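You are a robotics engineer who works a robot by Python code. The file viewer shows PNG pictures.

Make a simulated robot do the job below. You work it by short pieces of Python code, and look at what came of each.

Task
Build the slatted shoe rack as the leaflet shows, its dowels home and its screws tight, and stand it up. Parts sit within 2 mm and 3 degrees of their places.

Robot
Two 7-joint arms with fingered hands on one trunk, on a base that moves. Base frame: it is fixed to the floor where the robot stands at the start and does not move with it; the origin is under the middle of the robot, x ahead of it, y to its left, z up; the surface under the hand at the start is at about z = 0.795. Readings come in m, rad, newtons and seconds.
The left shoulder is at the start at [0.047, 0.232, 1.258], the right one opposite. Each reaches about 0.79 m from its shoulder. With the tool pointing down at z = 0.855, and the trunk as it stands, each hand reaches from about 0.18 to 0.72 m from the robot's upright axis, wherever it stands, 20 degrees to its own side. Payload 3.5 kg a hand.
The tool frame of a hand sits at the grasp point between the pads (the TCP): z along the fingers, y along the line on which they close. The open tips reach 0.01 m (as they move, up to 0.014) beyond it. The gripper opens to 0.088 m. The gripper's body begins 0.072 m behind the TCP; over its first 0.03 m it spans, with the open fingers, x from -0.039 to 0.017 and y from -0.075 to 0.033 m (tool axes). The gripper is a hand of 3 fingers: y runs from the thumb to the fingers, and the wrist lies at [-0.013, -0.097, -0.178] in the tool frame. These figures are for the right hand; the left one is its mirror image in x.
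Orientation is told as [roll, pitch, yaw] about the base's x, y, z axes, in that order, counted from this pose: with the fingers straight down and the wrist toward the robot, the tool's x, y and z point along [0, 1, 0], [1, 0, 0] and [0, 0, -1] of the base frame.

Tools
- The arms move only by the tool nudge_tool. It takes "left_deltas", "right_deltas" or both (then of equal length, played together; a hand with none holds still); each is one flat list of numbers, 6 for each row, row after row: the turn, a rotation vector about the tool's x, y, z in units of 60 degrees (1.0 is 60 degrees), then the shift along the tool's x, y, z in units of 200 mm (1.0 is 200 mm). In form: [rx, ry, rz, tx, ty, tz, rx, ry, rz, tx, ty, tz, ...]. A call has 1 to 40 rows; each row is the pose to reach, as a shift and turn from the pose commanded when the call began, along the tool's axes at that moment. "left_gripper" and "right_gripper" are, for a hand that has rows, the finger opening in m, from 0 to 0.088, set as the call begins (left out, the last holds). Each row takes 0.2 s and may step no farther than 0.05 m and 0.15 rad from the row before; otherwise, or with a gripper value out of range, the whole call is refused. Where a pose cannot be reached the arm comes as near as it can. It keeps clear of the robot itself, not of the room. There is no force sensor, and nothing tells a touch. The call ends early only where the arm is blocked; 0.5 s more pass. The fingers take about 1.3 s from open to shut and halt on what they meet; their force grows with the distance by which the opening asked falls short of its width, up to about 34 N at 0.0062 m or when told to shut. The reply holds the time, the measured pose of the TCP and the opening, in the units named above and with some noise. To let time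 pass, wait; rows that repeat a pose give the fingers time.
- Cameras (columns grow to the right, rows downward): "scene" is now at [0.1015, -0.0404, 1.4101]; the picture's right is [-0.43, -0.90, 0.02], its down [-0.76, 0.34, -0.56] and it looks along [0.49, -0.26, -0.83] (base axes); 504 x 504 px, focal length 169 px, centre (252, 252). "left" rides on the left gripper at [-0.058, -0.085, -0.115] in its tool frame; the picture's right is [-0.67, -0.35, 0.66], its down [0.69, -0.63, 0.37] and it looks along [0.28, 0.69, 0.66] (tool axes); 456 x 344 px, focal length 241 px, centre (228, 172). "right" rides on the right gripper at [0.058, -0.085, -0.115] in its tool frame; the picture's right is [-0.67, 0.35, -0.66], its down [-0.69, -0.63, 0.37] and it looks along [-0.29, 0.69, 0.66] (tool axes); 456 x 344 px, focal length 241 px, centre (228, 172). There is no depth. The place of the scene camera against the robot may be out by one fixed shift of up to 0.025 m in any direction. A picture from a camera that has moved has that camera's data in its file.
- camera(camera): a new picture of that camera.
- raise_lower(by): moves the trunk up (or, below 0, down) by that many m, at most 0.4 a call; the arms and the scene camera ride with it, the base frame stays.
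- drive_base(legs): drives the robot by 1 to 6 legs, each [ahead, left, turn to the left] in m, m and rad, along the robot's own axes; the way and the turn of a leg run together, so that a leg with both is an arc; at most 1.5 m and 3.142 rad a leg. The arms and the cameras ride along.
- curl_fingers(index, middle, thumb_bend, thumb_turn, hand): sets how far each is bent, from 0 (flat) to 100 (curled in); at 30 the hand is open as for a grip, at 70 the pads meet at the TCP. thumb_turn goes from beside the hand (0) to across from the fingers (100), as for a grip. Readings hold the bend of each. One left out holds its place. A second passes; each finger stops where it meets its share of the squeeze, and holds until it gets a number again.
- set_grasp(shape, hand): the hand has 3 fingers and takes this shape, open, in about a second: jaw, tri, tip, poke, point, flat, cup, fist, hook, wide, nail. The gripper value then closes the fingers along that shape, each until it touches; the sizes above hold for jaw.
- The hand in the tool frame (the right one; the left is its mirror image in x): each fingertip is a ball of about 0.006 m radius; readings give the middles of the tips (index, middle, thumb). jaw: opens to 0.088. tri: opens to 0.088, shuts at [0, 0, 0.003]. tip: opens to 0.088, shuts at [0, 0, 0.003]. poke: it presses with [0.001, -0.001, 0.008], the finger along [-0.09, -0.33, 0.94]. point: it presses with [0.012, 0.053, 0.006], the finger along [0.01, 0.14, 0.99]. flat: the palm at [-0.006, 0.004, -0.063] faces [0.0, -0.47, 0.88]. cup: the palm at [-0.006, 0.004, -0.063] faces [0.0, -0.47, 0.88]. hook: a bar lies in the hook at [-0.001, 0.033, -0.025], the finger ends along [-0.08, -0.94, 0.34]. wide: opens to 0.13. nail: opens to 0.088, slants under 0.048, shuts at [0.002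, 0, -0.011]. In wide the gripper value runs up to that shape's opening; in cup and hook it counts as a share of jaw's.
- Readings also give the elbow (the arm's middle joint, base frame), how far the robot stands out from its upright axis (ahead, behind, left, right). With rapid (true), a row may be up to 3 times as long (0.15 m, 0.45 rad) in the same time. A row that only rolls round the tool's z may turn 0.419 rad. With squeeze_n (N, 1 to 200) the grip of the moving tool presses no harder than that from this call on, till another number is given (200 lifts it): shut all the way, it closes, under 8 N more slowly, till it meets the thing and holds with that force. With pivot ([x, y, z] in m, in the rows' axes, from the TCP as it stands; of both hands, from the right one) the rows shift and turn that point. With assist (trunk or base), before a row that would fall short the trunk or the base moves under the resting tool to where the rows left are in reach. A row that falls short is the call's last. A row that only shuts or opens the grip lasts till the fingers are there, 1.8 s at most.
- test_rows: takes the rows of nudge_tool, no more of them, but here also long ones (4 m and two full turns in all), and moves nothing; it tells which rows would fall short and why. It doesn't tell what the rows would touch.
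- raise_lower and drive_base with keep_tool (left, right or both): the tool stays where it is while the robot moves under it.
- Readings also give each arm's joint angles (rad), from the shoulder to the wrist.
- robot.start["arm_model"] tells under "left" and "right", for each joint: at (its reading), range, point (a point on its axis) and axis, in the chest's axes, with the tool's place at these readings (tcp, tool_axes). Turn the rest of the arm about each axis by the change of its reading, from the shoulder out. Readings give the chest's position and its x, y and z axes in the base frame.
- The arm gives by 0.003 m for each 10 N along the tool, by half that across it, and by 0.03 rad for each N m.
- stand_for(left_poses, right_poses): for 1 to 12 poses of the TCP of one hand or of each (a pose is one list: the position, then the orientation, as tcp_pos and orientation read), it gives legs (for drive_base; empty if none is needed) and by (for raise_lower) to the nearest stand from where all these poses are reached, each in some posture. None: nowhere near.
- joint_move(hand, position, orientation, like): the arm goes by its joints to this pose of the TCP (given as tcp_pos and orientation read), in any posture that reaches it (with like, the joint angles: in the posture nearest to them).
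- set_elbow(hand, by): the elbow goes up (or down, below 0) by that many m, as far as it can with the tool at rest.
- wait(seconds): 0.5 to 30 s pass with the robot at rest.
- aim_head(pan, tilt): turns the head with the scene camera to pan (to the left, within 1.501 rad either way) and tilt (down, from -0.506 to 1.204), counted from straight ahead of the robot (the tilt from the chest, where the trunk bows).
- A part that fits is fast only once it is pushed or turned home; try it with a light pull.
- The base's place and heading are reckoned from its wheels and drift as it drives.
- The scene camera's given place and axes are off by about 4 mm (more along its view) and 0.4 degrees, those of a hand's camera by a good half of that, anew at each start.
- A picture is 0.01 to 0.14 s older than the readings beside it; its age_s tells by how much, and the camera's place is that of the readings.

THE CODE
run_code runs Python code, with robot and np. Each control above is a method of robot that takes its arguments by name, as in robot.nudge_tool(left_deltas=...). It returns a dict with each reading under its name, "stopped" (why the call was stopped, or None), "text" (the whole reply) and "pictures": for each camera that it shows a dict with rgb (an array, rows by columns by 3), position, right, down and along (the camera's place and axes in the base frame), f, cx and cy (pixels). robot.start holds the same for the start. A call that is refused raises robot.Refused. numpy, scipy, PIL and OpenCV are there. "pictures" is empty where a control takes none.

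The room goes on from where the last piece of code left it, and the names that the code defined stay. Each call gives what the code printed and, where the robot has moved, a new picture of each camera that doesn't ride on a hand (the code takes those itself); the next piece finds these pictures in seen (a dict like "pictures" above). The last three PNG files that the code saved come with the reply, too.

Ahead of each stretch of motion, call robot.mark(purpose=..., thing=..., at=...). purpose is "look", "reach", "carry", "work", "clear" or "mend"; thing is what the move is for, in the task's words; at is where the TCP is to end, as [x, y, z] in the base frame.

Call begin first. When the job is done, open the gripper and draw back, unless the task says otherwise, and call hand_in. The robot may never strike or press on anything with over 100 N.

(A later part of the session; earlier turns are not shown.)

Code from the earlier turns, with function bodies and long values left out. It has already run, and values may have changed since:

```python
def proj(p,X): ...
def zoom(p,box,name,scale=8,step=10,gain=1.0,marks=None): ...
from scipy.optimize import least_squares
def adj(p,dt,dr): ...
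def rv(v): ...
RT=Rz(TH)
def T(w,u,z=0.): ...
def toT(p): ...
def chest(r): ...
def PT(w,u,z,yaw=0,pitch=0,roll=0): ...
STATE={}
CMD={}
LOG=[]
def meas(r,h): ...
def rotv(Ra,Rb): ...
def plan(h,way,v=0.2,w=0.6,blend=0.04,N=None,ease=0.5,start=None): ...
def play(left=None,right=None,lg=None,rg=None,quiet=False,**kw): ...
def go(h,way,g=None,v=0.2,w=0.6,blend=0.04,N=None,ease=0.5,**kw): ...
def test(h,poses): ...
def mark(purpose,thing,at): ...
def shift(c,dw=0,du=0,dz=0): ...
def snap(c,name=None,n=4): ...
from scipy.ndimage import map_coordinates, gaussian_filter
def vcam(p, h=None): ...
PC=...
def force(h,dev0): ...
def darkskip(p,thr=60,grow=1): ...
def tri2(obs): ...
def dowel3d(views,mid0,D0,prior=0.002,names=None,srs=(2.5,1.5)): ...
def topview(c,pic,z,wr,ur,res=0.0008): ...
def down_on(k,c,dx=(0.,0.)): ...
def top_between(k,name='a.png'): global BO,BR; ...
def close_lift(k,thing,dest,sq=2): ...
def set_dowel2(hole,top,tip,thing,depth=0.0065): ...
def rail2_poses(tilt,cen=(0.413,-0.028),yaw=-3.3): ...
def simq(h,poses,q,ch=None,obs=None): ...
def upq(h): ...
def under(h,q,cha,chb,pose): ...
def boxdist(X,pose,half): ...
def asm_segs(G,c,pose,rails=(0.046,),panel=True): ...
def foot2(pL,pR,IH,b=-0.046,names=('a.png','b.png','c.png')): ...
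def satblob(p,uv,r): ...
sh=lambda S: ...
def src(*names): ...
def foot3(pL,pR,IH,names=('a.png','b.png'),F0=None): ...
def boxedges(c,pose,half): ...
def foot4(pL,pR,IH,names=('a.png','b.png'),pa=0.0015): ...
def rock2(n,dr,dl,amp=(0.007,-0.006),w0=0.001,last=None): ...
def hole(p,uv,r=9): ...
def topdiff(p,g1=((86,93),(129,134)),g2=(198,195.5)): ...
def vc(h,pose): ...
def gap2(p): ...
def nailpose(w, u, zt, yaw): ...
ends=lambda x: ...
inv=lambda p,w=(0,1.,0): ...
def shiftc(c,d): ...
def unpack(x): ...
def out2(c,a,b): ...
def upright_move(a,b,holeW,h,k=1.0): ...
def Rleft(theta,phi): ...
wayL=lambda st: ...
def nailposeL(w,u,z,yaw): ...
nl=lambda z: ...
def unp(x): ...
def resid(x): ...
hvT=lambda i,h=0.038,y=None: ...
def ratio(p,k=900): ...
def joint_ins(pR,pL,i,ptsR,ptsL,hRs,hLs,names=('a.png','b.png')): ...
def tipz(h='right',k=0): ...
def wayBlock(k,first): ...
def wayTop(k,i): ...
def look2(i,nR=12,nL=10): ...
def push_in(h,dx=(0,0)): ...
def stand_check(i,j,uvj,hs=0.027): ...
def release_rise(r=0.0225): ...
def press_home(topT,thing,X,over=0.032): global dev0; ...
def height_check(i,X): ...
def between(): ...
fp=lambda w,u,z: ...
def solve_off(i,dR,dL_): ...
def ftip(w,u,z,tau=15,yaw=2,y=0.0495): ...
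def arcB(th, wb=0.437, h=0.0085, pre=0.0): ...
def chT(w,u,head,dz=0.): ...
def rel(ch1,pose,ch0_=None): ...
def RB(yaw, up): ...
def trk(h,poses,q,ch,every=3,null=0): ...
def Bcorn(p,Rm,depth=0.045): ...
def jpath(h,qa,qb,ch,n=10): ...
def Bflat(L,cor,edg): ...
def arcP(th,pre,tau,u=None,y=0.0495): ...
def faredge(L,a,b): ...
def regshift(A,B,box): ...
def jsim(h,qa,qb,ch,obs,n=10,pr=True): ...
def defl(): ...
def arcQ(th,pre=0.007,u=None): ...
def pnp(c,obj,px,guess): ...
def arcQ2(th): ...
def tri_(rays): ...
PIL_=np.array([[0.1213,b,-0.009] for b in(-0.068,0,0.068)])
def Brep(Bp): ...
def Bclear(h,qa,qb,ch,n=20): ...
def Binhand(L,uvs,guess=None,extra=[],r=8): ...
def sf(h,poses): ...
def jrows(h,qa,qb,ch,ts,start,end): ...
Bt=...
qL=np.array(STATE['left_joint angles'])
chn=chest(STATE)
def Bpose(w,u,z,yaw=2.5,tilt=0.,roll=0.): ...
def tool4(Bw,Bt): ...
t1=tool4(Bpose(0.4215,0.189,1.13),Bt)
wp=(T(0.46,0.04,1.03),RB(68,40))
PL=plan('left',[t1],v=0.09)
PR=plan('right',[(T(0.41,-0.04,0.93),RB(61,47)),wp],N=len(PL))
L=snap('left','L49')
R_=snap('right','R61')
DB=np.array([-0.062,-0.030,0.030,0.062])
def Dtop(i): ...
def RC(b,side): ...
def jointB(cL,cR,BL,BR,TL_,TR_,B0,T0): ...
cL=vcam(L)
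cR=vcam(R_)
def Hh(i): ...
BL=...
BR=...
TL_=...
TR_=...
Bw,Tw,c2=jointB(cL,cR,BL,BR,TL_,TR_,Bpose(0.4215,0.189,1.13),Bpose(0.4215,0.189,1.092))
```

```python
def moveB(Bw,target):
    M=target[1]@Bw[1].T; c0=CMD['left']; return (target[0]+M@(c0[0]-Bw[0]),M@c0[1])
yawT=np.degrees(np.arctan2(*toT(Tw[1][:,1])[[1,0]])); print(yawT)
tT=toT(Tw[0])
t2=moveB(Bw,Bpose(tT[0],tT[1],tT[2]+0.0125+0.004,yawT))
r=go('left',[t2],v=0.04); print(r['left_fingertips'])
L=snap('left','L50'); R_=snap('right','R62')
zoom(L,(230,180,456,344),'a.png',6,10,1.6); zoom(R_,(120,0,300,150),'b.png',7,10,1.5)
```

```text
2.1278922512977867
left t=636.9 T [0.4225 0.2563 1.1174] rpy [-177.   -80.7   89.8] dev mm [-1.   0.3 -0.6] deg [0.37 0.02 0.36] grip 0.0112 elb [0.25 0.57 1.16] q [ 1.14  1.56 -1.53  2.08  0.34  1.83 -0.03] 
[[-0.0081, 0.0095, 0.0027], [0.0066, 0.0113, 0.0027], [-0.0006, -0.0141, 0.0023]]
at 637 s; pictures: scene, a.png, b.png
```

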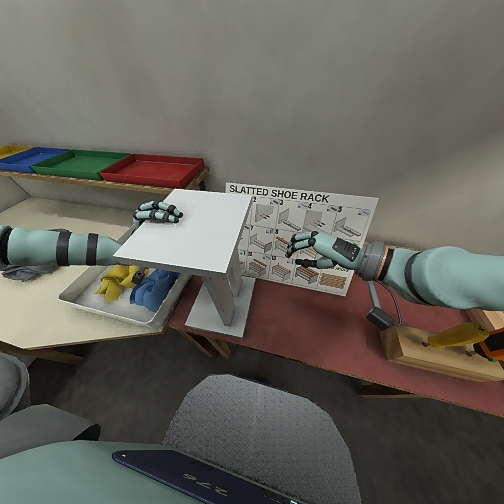

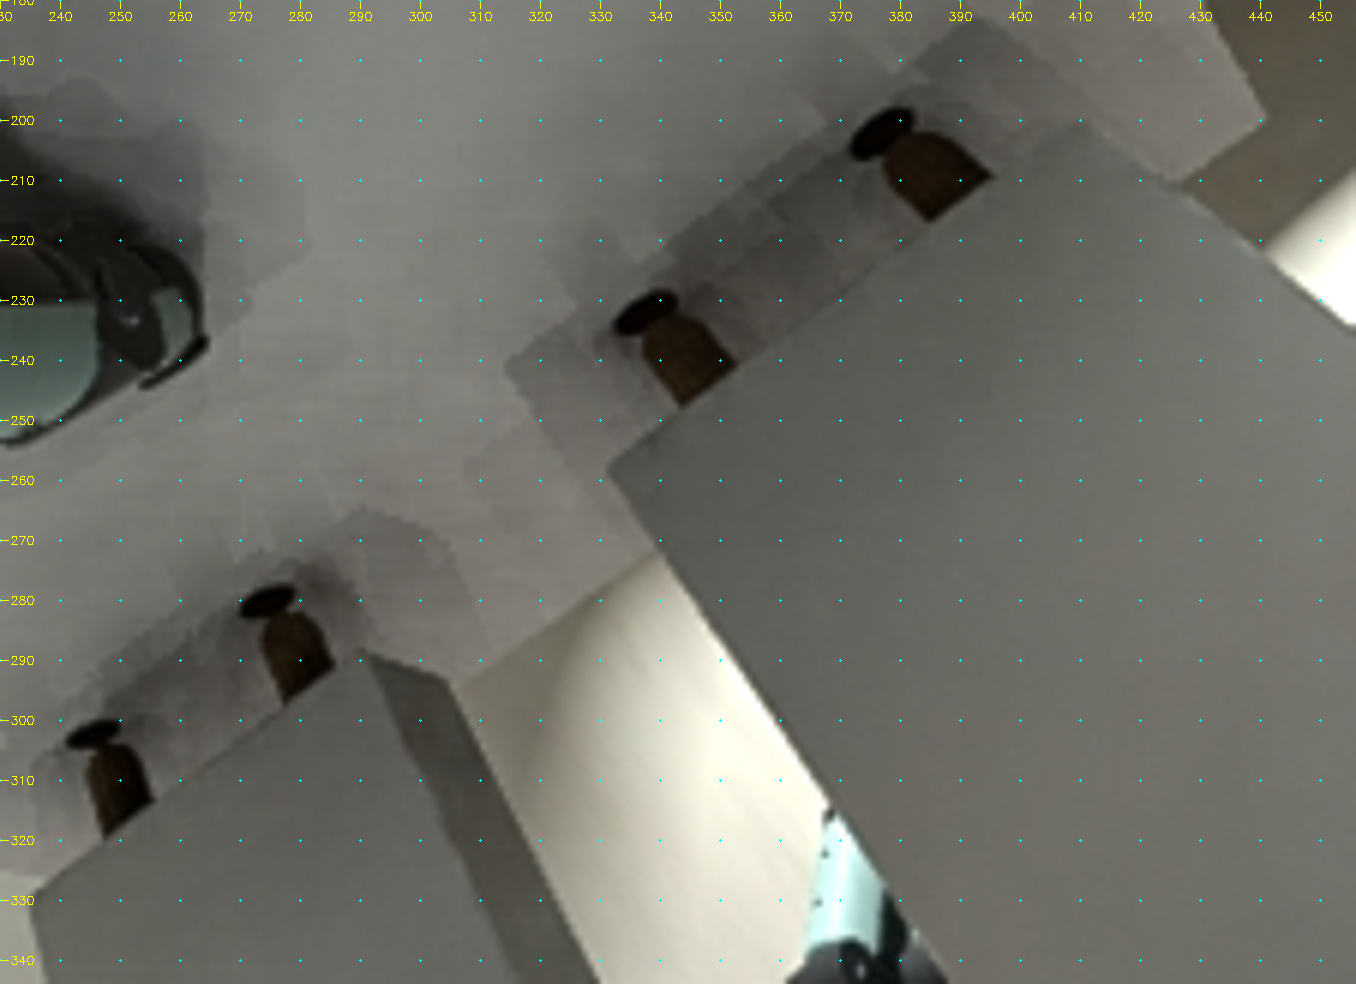

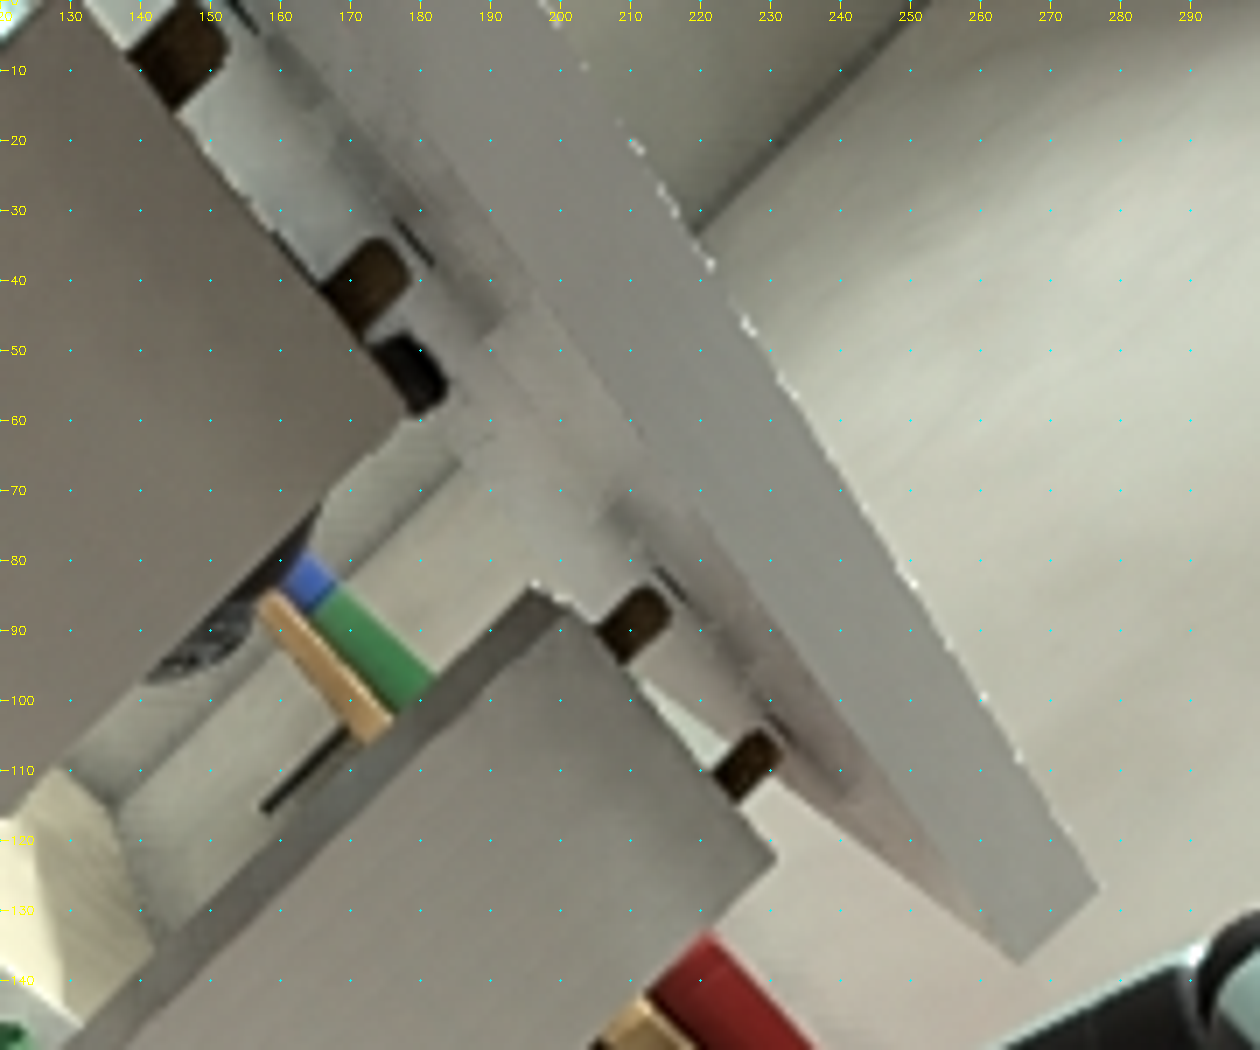

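```python
def dowel_axis(p,c,Tw,i,h0=0.004,h1=0.0105,dark=True):
    # lateral pixel offset of the dowel's silhouette from the model, and its width
    A=Tw[0]+Tw[1]@np.array([0,DB[i],-h0]); B=Tw[0]+Tw[1]@np.array([0,DB[i],-h1]); a,b=proj(c,A),proj(c,B)
    d=(b-a)/np.linalg.norm(b-a); n=np.array([-d[1],d[0]]); s=np.arange(-11,11.01,0.1)
    g=p['rgb'][...,2].astype(float); prof=np.mean([map_coordinates(g,[(a+(b-a)*t)[1]+s*n[1]-0.5,(a+(b-a)*t)[0]+s*n[0]-0.5],order=1) for t in np.linspace(0,1,7)],0)
    gr=np.gradient(gaussian_filter(prof,4)); l=s[:110][np.argmin(gr[:110])]; r_=s[110:][np.argmax(gr[110:])]
    return (a+b)/2+n*(l+r_)/2,n,r_-l
cL=vcam(L); cR=vcam(R_)
BL=[(Hh(i),hole(L,uv,6),0.4) for i,uv in enumerate([(377,202),(337.5,232),(274.5,280),(245.5,302.3)])]
print([b[1].round(1) for b in BL])
BL=[(Hh(i),uv,0.3) for i,uv in enumerate([(377,202.2),(337.5,232),(274.5,280.1),(245.5,302.3)])]+[(PIL_[0],hole(L,(260.3,59.5),5),0.4),(PC['nr'],(441.2,199.5),0.5)]
BR=[(Hh(1),(179.2,34.5),0.3),(Hh(2),(215.6,83.3),0.3),(Hh(3),(231.2,104.3),0.4),(PC['nl'],(265.7,137.7),0.5),(PC['nl']-[0,0,0.018],(277.2,126.8),0.5)]
TL_=[(Dtop(0),(381.3,205.3),0.9),(Dtop(1),(340.6,235.2),0.9),(Dtop(2),(277.3,283.3),0.9),(Dtop(3),(247.7,305),0.9),(RC(-0.017,1),(331,257.7),0.6),(RC(0.017,1),(291,288.3),0.8),(RC(0.075,1),(235,329),0.8)]
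TR_=[(Dtop(1),(176.5,35.8),0.7),(Dtop(2),(214,85.3),0.5),(Dtop(3),(230,105.7),0.5),(RC(0.017,-1),(200.7,87.3),0.6),(RC(0.017,1),(196,83),0.6),(RC(0.075,-1),(231,122.5),0.5)]
Bw,Tw,c2=jointB(cL,cR,BL,BR,TL_,TR_,Bpose(0.426,0.19,1.108),Bpose(0.426,0.19,1.092))
for nm,p_,c_ in(('L',L,cL),('R',R_,c2)):
    for i in range(4):
        if nm=='R' and i==0: continue
        m,n,wd=dowel_axis(p_,c_,Tw,i); mid=proj(c_,Bw[0]+Bw[1]@np.array([0,DB[i],0.0075]))
        dep=(Bw[0]+Bw[1]@Hh(i)-c_['position'])@c_['along']
        print(nm,i,'hole axis off dowel axis mm %.2f'%((mid-m)@n*dep/240.9*1e3),'width mm %.1f'%(wd*dep/240.9*1e3),'dir',toT(n[0]*np.array(c_['right'])+n[1]*np.array(c_['down'])).round(2))
```

```text
[array([377.7, 202.9]), array([338.9, 233.3]), array([276. , 282.7]), array([247.5, 305.1])]
res [-0.5, 0.2, 0.2, 0.6, 0.3, -0.0, 0.5, -0.6, -0.0, -0.4, -0.5, -0.2, -0.6, 0.2, 0.6, 0.8, -0.0, -0.5, -0.5, 0.1, 0.1, -0.2, 0.2, -0.3, 1.0, 0.1, 0.6, 0.2, 1.1, 0.6, -0.8, 1.1, 0.0, -1.2, -1.5, 0.4, 0.0, 0.6, 0.0, -0.2, -0.5, 0.2, 0.9, -1.9, -0.5, -1.2, 0.5, 1.1, -0.1, 0.1, -0.2, 0.3, -0.3, -0.2, -0.1, -0.1]
tower [0.4254 0.1893 1.0906] row [ 9.993e-01  3.840e-02 -3.000e-04] n [-3.e-04 -5.e-04 -1.e+00]
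org [0.426  0.1905 1.106 ] up [-0.047  0.999  0.003] row [ 0.999  0.047 -0.002] n [-0.002  0.003 -1.   ]
 hole 0 minus dowel top (w,u,z) mm [0.7 0.6 3. ]
 hole 1 minus dowel top (w,u,z) mm [0.7 0.9 2.9]
 hole 2 minus dowel top (w,u,z) mm [0.6 1.4 2.8]
 hole 3 minus dowel top (w,u,z) mm [0.6 1.7 2.8]
right cam shift [-0.0011  0.0008 -0.0011] [-0.09 -0.05 -0.05]
L 0 hole axis off dowel axis mm -0.63 width mm 8.6 dir [-0.95 -0.18  0.26]
L 1 hole axis off dowel axis mm -0.59 width mm 8.2 dir [-0.93 -0.32  0.17]
L 2 hole axis off dowel axis mm -0.81 width mm 7.9 dir [-0.86 -0.51  0.01]
L 3 hole axis off dowel axis mm -1.15 width mm 7.8 dir [-0.81 -0.58 -0.06]
R 1 hole axis off dowel axis mm 0.35 width mm 8.6 dir [ 0.78 -0.62  0.03]
R 2 hole axis off dowel axis mm -0.40 width mm 7.7 dir [ 0.78 -0.63  0.02]
R 3 hole axis off dowel axis mm -0.74 width mm 7.4 dir [ 0.78 -0.63  0.01]
at 637 s; pictures: none, as the robot has not moved
```

```python
tB=toT(Bw[0]); yawB=np.degrees(np.arctan2(*toT(Bw[1][:,1])[[1,0]]))
t3=moveB(Bw,Bpose(tB[0]-0.0005,tB[1]-0.0009,tB[2]-0.0008,yawB-0.5))
P=plan('left',[t3],N=2)+plan('left',[shift(t3,dz=-0.0055)],N=4,start=t3)
r=play(left=P); print(r['left_fingertips'])
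L=snap('left','L51'); R_=snap('right','R63')
zoom(L,(230,180,456,344),'a.png',6,10,1.6); zoom(R_,(120,0,300,150),'b.png',7,10,1.5)
```

```text
left t=638.5 T [0.4228 0.2556 1.1114] rpy [-177.2  -80.3   89.5] dev mm [-0.8  0.4 -0.1] deg [0.2  0.09 0.35] grip 0.0112 elb [0.25 0.57 1.15] q [ 1.12  1.54 -1.53  2.07  0.32  1.85 -0.04] 
[[-0.0075, 0.0106, 0.0026], [0.0066, 0.0113, 0.0027], [-0.0006, -0.0141, 0.0023]]
at 639 s; pictures: scene, a.png, b.png
```

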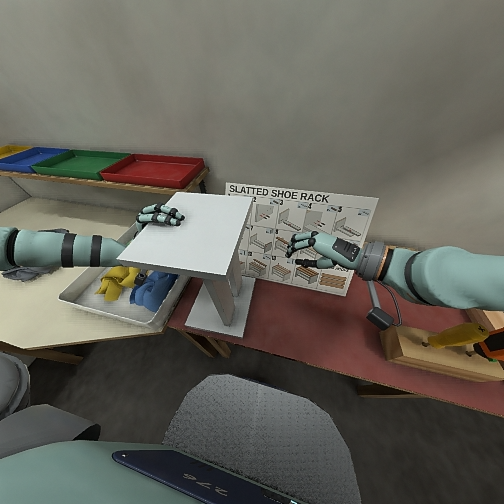

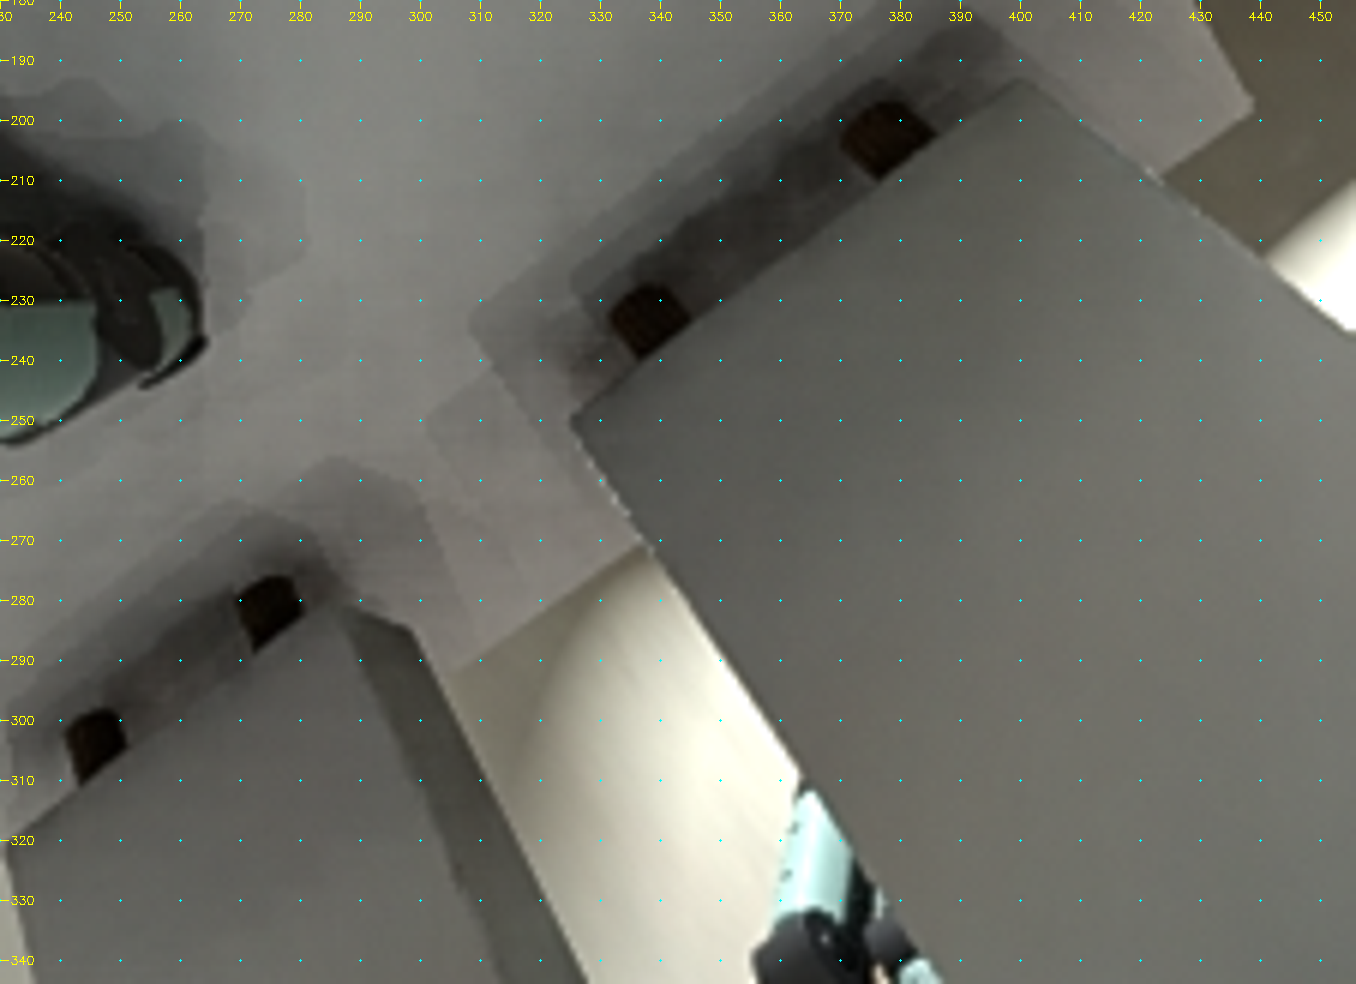

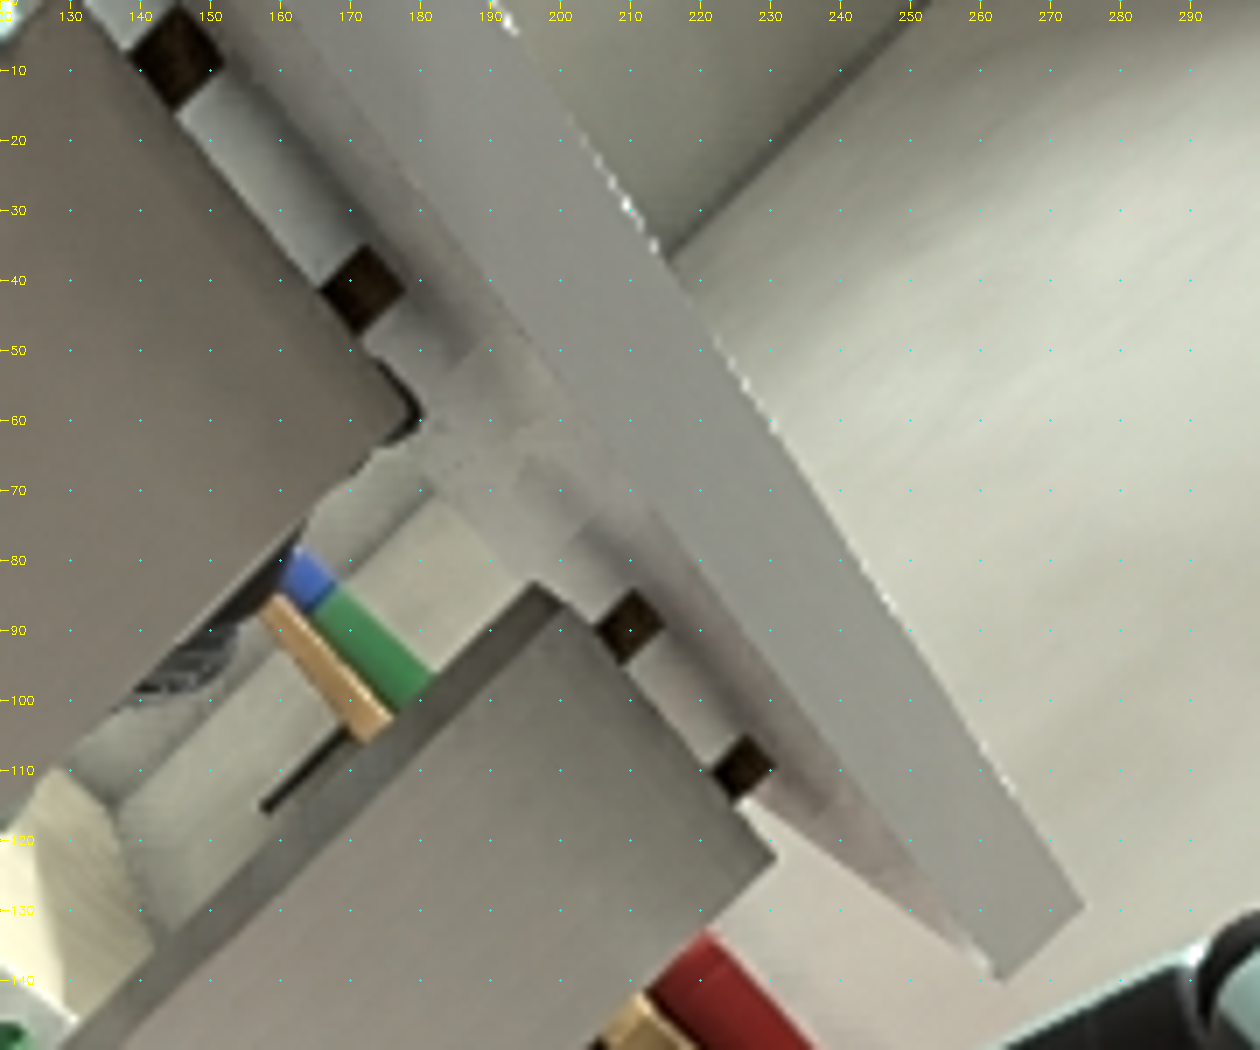

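```python
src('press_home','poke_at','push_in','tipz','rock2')
big=[(i,l) for i,l in enumerate(LOG) if 'right_fingertips' in l]
print(len(LOG))
for i,l in big:
    if l['right_tcp_pos'][2]>1.05 and l['right_tcp_pos'][2]<1.13 and abs(toT(l['right_tcp_pos'])[1]-0.19)<0.03 and l['clock']<420: print(i,l['clock'],l['right_shape'],l['right_grip_width'],toT(l['right_tcp_pos']).round(4),np.round(l['right_orientation'],2),np.round(l['right_fingertips'],4).tolist(),l['stopped'])
```

```text
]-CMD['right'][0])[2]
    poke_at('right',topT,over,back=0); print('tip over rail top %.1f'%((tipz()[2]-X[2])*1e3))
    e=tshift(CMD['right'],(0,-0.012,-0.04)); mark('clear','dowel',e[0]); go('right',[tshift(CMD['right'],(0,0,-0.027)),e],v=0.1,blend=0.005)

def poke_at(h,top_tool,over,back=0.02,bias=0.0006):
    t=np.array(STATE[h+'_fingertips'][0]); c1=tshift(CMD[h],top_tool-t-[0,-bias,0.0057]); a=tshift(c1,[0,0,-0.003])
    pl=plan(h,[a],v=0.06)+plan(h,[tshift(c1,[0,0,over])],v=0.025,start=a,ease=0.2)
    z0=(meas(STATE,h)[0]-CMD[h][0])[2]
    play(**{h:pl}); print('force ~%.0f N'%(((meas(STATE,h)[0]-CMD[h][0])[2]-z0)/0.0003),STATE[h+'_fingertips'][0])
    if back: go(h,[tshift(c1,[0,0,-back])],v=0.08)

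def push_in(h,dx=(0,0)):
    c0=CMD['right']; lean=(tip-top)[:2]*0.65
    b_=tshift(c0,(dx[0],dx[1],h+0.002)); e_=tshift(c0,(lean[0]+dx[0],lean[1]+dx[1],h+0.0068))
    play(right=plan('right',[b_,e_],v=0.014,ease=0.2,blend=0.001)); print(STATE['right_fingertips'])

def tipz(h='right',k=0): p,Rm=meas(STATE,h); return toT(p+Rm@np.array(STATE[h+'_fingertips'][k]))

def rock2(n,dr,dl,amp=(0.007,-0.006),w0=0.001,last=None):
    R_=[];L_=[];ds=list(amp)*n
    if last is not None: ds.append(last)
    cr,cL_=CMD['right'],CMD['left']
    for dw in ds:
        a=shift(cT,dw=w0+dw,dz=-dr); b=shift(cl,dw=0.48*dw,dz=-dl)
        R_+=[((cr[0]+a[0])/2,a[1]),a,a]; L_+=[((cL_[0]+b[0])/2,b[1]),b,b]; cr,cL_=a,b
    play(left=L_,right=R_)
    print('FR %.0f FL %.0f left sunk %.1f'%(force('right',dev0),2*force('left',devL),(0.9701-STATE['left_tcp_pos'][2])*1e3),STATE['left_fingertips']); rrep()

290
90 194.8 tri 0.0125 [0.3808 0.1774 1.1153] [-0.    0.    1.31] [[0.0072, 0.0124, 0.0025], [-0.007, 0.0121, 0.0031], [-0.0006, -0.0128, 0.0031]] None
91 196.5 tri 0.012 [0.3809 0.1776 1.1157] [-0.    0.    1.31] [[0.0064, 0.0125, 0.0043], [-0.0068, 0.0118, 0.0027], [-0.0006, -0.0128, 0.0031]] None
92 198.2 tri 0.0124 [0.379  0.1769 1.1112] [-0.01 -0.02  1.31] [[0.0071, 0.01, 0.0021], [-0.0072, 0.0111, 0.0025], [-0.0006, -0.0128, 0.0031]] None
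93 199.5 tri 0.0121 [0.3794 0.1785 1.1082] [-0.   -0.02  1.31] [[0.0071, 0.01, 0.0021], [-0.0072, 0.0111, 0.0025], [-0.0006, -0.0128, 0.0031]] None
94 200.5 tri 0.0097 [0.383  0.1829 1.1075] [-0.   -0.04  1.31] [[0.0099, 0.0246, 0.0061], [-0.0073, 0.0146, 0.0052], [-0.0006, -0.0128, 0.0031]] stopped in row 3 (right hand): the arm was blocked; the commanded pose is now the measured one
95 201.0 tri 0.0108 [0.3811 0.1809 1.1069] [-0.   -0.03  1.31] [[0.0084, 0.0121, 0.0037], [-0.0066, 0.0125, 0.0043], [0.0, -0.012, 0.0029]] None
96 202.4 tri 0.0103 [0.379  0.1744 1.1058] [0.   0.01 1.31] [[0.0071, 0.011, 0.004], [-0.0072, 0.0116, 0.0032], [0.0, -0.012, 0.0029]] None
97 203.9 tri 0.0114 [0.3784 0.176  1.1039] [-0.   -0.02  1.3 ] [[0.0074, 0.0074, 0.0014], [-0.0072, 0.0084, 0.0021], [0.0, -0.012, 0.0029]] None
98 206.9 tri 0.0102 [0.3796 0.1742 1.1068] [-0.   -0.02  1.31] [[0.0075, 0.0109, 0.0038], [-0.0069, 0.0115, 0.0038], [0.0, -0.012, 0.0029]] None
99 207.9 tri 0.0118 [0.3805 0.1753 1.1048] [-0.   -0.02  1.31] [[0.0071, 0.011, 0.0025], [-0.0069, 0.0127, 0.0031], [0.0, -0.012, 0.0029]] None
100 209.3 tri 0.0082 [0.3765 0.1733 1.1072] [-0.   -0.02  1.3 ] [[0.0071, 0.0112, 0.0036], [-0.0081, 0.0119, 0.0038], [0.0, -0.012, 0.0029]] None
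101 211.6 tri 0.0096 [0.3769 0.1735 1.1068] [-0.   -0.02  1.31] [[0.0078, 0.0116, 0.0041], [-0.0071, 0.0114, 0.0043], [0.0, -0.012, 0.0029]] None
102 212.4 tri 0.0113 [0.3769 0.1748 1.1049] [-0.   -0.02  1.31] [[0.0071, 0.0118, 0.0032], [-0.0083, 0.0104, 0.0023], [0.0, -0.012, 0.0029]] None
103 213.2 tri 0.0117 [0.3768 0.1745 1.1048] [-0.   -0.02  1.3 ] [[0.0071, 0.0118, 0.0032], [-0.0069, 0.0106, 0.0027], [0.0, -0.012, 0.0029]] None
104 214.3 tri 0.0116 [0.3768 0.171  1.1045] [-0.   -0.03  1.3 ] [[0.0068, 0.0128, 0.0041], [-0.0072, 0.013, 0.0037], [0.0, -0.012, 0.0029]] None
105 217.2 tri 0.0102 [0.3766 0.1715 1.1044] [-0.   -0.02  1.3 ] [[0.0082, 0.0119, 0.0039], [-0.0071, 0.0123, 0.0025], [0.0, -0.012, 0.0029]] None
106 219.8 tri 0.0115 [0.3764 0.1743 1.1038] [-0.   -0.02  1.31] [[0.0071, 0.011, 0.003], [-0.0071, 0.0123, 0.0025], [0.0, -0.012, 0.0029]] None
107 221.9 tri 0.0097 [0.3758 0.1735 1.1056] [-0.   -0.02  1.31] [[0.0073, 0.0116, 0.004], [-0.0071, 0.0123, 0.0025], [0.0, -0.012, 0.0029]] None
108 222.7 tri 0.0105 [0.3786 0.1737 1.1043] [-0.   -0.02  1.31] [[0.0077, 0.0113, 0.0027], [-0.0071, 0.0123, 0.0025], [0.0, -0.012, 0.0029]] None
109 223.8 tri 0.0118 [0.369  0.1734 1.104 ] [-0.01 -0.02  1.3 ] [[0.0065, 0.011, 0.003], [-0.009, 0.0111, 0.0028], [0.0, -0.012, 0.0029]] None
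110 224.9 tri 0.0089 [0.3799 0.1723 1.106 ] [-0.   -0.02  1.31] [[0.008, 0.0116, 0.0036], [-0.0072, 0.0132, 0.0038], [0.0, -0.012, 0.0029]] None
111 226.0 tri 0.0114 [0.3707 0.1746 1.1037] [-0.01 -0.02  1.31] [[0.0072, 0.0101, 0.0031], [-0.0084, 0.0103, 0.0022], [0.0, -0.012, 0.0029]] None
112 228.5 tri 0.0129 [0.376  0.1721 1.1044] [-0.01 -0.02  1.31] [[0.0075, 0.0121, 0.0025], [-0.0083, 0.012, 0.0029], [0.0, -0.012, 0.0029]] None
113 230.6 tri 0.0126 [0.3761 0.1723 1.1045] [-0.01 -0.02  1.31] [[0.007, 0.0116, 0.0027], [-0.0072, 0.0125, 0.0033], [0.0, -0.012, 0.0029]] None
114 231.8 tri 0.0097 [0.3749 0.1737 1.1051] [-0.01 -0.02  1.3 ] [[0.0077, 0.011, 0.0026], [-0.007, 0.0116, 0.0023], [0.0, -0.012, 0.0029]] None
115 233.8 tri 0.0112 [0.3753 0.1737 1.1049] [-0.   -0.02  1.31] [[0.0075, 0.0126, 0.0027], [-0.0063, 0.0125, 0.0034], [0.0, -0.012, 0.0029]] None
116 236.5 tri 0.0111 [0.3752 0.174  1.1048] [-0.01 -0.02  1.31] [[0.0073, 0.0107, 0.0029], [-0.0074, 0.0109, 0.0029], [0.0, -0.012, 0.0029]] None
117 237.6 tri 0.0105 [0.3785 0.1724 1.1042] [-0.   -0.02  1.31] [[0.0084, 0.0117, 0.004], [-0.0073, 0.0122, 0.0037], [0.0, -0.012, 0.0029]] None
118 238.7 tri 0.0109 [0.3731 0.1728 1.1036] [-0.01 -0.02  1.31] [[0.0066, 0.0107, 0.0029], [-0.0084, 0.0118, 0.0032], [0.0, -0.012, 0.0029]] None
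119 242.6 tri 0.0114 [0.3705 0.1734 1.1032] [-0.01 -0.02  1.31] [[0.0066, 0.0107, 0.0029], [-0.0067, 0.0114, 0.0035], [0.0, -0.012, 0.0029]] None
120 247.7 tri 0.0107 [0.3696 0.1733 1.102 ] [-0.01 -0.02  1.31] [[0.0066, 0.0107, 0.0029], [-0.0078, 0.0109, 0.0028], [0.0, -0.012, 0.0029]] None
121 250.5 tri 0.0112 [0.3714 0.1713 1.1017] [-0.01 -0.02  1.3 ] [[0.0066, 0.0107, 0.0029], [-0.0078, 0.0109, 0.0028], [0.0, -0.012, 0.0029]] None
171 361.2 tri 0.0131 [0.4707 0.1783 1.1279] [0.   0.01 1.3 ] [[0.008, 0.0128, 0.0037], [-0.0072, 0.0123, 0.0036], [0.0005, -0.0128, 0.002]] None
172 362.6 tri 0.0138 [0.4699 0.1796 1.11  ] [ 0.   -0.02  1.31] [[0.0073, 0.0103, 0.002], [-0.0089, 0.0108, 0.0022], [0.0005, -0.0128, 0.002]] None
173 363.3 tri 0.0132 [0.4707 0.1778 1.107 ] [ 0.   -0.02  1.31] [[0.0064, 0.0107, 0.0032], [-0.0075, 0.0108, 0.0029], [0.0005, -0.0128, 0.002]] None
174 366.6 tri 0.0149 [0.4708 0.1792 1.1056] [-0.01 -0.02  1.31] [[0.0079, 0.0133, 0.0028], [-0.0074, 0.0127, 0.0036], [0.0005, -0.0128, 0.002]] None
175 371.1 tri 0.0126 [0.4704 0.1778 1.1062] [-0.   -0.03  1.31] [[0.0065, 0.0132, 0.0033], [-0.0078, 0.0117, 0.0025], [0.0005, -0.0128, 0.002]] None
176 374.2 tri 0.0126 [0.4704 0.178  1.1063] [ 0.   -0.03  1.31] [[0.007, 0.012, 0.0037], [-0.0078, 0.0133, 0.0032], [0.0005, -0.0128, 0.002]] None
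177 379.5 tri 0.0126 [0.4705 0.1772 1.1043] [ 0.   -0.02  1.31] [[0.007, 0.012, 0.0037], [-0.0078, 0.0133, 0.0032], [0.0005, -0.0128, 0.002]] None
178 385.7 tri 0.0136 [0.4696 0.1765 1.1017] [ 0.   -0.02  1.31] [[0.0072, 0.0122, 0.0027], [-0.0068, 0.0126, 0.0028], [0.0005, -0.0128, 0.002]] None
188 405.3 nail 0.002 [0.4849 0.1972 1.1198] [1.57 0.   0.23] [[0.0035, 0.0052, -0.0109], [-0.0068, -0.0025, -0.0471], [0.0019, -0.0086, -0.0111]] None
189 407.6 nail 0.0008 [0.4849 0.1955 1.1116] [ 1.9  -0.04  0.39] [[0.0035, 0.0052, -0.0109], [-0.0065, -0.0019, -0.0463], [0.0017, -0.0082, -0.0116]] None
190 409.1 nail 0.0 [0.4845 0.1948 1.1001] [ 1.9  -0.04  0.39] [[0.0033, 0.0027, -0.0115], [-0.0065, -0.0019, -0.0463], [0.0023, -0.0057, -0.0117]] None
at 639 s; pictures: none, as the robot has not moved
```

```python
tT=toT(Tw[0]); rowT=toT(Tw[1][:,1]); print(tT,rowT)
def onB(b,z,yaw=65,du=0.): return PT(tT[0]+b*rowT[0],tT[1]+b*rowT[1]+du,z,yaw)
way=[(T(0.46,0.05,1.11),RB(66,28)),(T(0.45,0.11,1.16),RB(65,10)),onB(0,1.155),onB(0,1.135)]
P=plan('right',way,v=0.16,blend=0.03); test('right',P); q=trk('right',P,np.array(STATE['right_joint angles']),chest(STATE),2,0)
```

```text
[0.42535643 0.18932101 1.09064008] [ 9.99262651e-01  3.83937272e-02 -2.76867149e-04]
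every row is in reach
right fingertips at the last pose, as now bent (base frame): [[0.464, 0.07, 1.131], [0.475, 0.06, 1.132], [0.453, 0.046, 1.133]]
   0 [0.46  0.041 1.036] e0.000 [ 1.7   1.31 -1.65  2.38  2.58  0.27 -1.11] m0.14 elb [ 0.33 -0.4   1.21] wr [ 0.4  -0.14  1.11]
   2 [0.46  0.046 1.081] e0.000 [ 2.18  1.28 -1.94  2.37  2.84  0.21 -1.05] m0.02 elb [ 0.31 -0.37  1.3 ] wr [ 0.4  -0.12  1.18]
   4 [0.456 0.075 1.131] e0.000 [ 2.7   1.05 -2.22  2.22  2.84 -0.02 -0.53] m0.02 elb [ 0.28 -0.29  1.4 ] wr [ 0.4  -0.07  1.26]
   6 [0.445 0.125 1.158] e0.000 [ 2.82  0.81 -2.16  1.99  2.84 -0.35 -0.11] m0.02 elb [ 0.27 -0.22  1.43] wr [0.41 0.01 1.32]
   8 [0.428 0.181 1.153] e0.000 [ 2.82  0.61 -2.06  1.82  2.84 -0.53  0.12] m0.02 elb [ 0.27 -0.15  1.43] wr [0.4  0.08 1.33]
   10 [0.425 0.189 1.135] e0.000 [ 2.81  0.56 -2.07  1.81  2.83 -0.49  0.13] m0.03 elb [ 0.27 -0.14  1.43] wr [0.4  0.1  1.31]
at 639 s; pictures: scene
```

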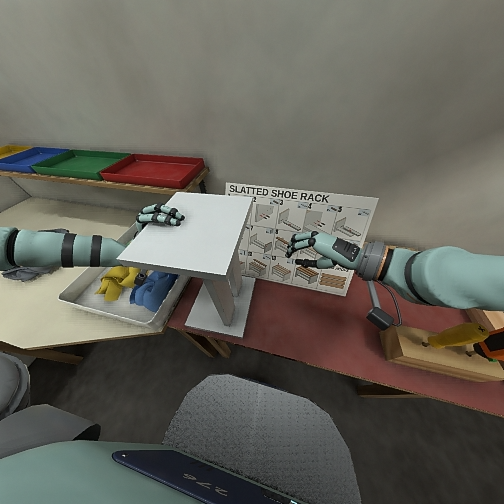

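```python
way=[(T(0.46,0.05,1.11),RB(58,24)),(T(0.45,0.11,1.16),RB(53,8)),onB(0,1.155,52),onB(0,1.134,52)]
P=plan('right',way,v=0.16,blend=0.03); test('right',P); q=trk('right',P,np.array(STATE['right_joint angles']),chest(STATE),4,0)
mark('reach','second side panel',way[-1][0])
r=play(right=P,rg=0.0,squeeze_n=14); print(r['right_fingertips'],r['left_fingertips'])
L=snap('left','L52'); R_=snap('right','R64')
zoom(L,(230,160,456,344),'a.png',5,10,1.6); zoom(R_,(0,0,456,344),'b.png',3,50,1.0)
```

```text
every row is in reach
right fingertips at the last pose, as now bent (base frame): [[0.467, 0.069, 1.13], [0.475, 0.057, 1.131], [0.451, 0.048, 1.132]]
   0 [0.46  0.041 1.035] e0.000 [ 1.72  1.3  -1.67  2.38  2.59  0.29 -1.12] m0.13 elb [ 0.33 -0.4   1.22] wr [ 0.4  -0.14  1.11]
   4 [0.456 0.071 1.128] e0.000 [ 2.88  0.92 -2.39  2.26  2.84  0.1  -0.37] m0.02 elb [ 0.25 -0.25  1.43] wr [ 0.39 -0.06  1.27]
   8 [0.428 0.181 1.153] e0.000 [ 2.94  0.54 -2.15  1.84  2.77 -0.48  0.42] m0.02 elb [ 0.24 -0.13  1.44] wr [0.38 0.09 1.33]
   10 [0.425 0.189 1.134] e0.000 [ 2.94  0.49 -2.15  1.85  2.76 -0.44  0.44] m0.03 elb [ 0.24 -0.11  1.44] wr [0.38 0.11 1.31]
right t=642.5 T [0.4255 0.1885 1.1327] rpy [ 0.1 -0.1 52. ] dev mm [ 0.1 -0.8 -1.3] deg [ 0.13 -0.03  0.01] grip 0.0001 elb [ 0.27 -0.14  1.43] q [ 2.81  0.57 -1.98  1.86  2.39 -0.57  0.8 ] 
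[[0.0072, 0.0028, 0.0031], [-0.0063, 0.0002, 0.0027], [0.0017, -0.0018, 0.001]] [[-0.0075, 0.0106, 0.0026], [0.0066, 0.0113, 0.0027], [-0.0006, -0.0141, 0.0023]]
at 642 s; pictures: scene, a.png, b.png
```

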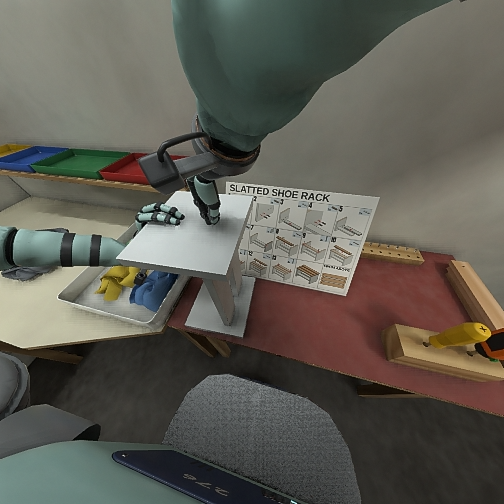

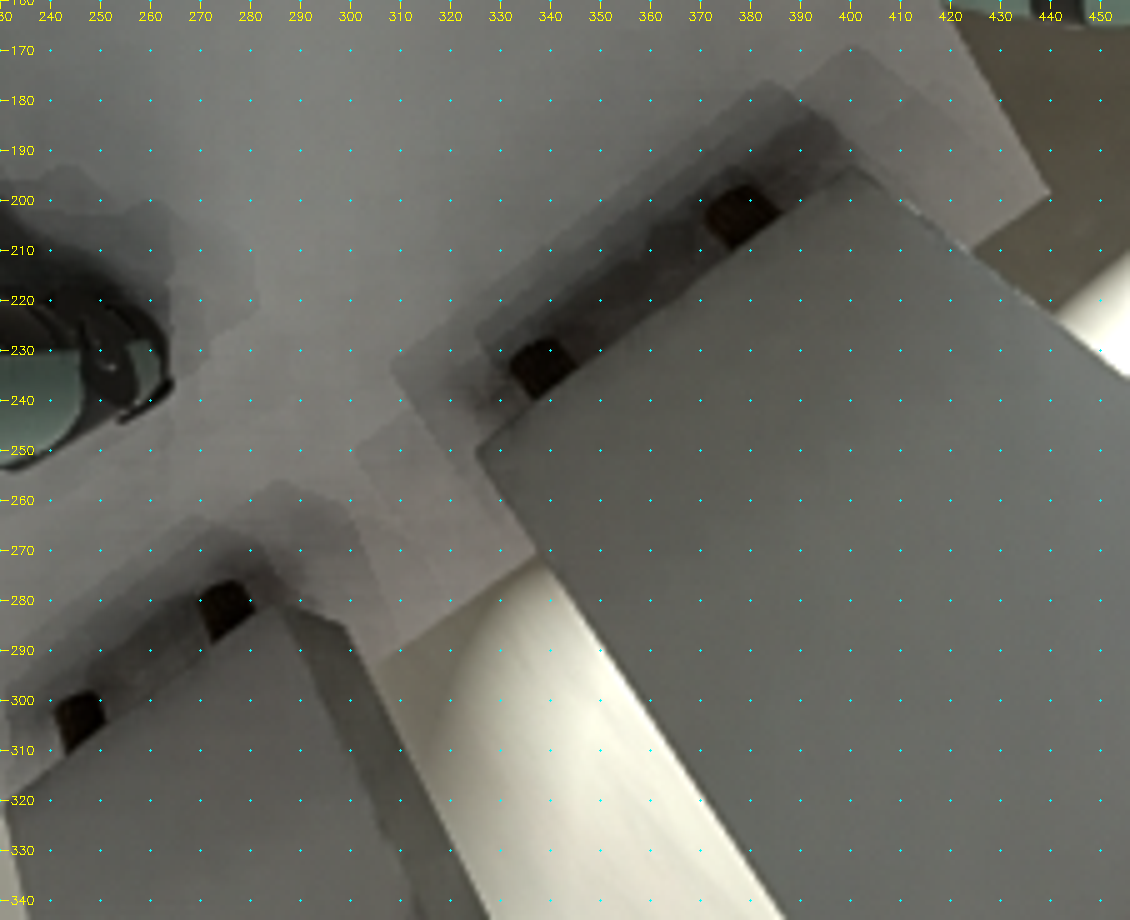

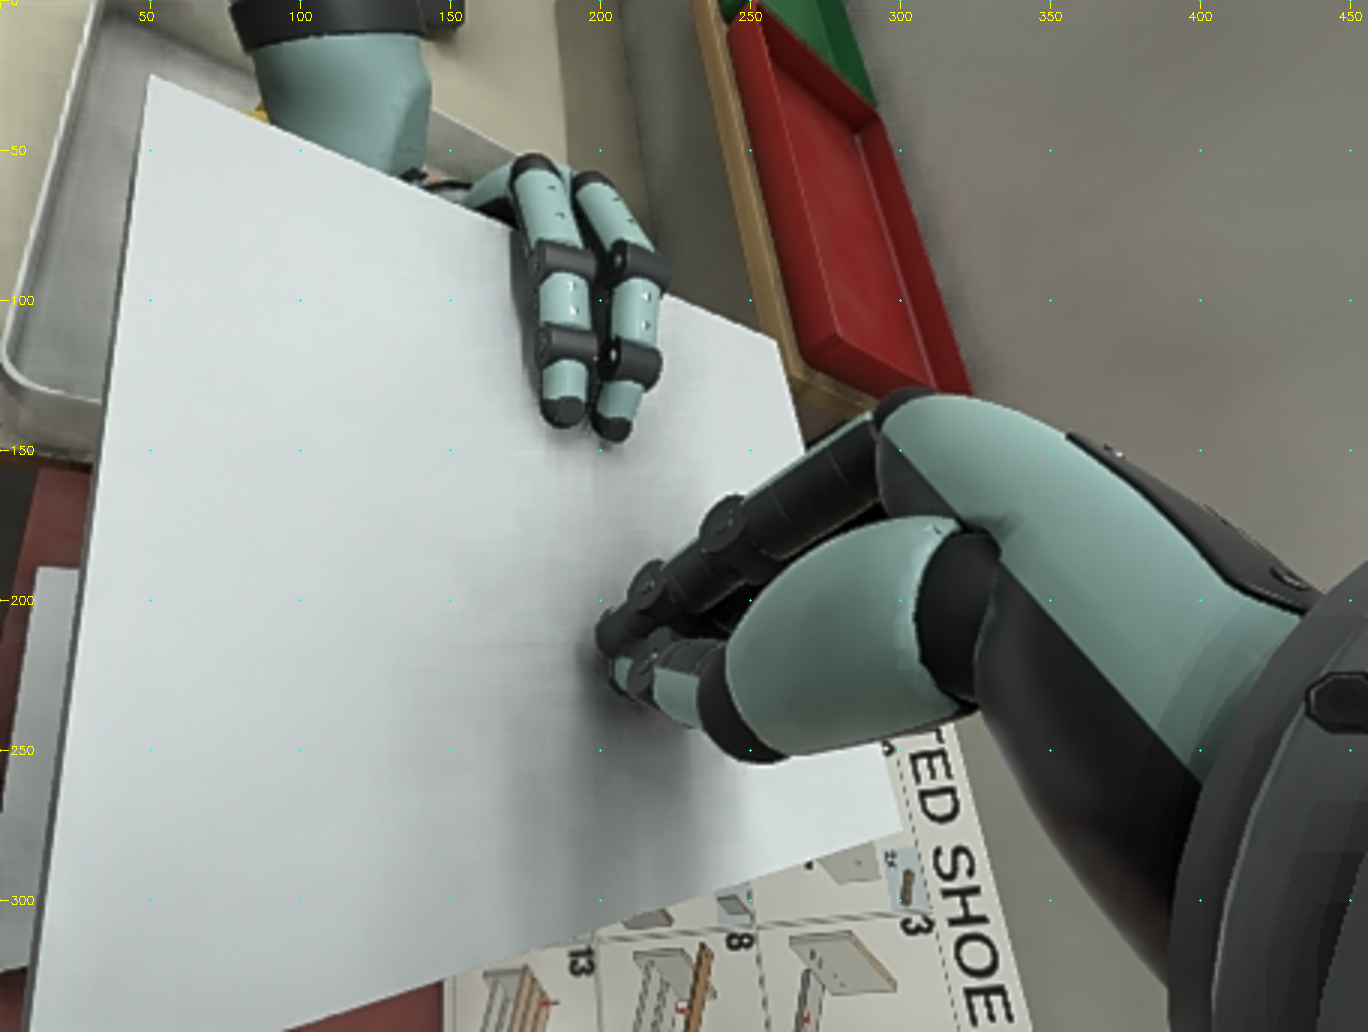

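```python
dev0=(meas(STATE,'right')[0]-CMD['right'][0])[2]*0.5; devL0=toT(meas(STATE,'left')[0]-CMD['left'][0])
def vis(L,Tw,Bw=None):
    # visible length of each dowel between rail edge and hole rim, along its axis (mm of height)
    c=vcam(L); out=[]; g=L['rgb'][...,2].astype(float)
    for i in range(4):
        best=None
        for db in np.arange(-0.005,0.0051,0.0005):
            hs=np.arange(-0.006,0.024,0.0002); X=Tw[0]+np.c_[0*hs,0*hs+DB[i]+db,-hs]@Tw[1].T; uv=proj(c,X)
            pr=map_coordinates(g,[uv[:,1]-0.5,uv[:,0]-0.5],order=1); lo=pr.min(); thr=lo+0.45*(np.median(pr[:15])-lo); k=np.argmin(pr)
            a=k; b=k
            while a>0 and pr[a]<thr: a-=1
            while b<len(pr)-1 and pr[b]<thr: b+=1
            if best is None or (pr[a:b].size and (thr-pr[a:b]).sum()>best[0]): best=((thr-pr[a:b]).sum(),hs[a],hs[b],db)
        out.append(np.round(np.array([best[2]-best[1],best[1],best[3]])*1e3,1).tolist())
    return out
def prep(tag=''):
    p,Rm=meas(STATE,'right'); t=np.array(STATE['right_fingertips']); print(tag,'F %.0f'%force('right',dev0),'tip',toT(p+Rm@t.mean(0)).round(4),'dev',(toT(p-CMD['right'][0])*1e3).round(1),'ang',np.degrees(RT.T@CMD['right'][1]@rotv(CMD['right'][1],Rm)).round(1),t.round(4).tolist())
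    print('   left dev',((toT(meas(STATE,'left')[0]-CMD['left'][0])-devL0)*1e3).round(1),np.round(STATE['left_fingertips'],4).tolist())
print(vis(L,Tw))
mark('work','second side panel',onB(0,1.118,52)[0])
PR=plan('right',[onB(0,1.1135,52)],N=7,ease=0.2); PL=plan('left',[shift(CMD['left'],dz=-0.0015)],N=7)
r=play(left=PL,right=PR); prep()
L=snap('left','L53'); print(vis(L,Tw)); zoom(L,(230,160,456,344),'a.png',5,10,1.6)
```

```text
[[9.2, 5.6, 1.5], [7.6, 5.6, 2.5], [8.0, 5.4, 2.0], [8.2, 5.2, 4.0]]
left t=644.1 T [0.4226 0.2553 1.1101] rpy [-177.4  -80.4   89.7] dev mm [-1.   0.1  0.1] deg [0.26 0.06 0.35] grip 0.0112 elb [0.25 0.57 1.15] q [ 1.12  1.54 -1.53  2.06  0.32  1.85 -0.04] 
right t=644.1 T [0.4258 0.1897 1.1262] rpy [ 0.2 -0.9 51.8] dev mm [ 0.5  0.4 12.7] deg [ 0.83 -0.43 -0.22] grip 0.0001 elb [ 0.3  -0.16  1.41] q [ 2.7   0.6  -1.88  1.87  2.19 -0.64  0.98] 
 F 45 tip [0.4254 0.1893 1.124 ] dev [ 0.5  0.4 12.7] ang [ 0.8 -0.4 -0.2] [[0.0069, -0.0004, 0.0032], [-0.0063, 0.0002, 0.0027], [-0.0002, -0.0016, 0.0006]]
   left dev [ 0.  -0.7  0.2] [[-0.0079, 0.0106, 0.0022], [0.0066, 0.0113, 0.0027], [-0.0011, -0.0148, 0.0028]]
[[6.8, 6.0, 1.5], [5.4, 5.6, -0.0], [5.4, 5.4, 2.5], [6.0, 5.2, 3.0]]
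at 644 s; pictures: scene, a.png
```

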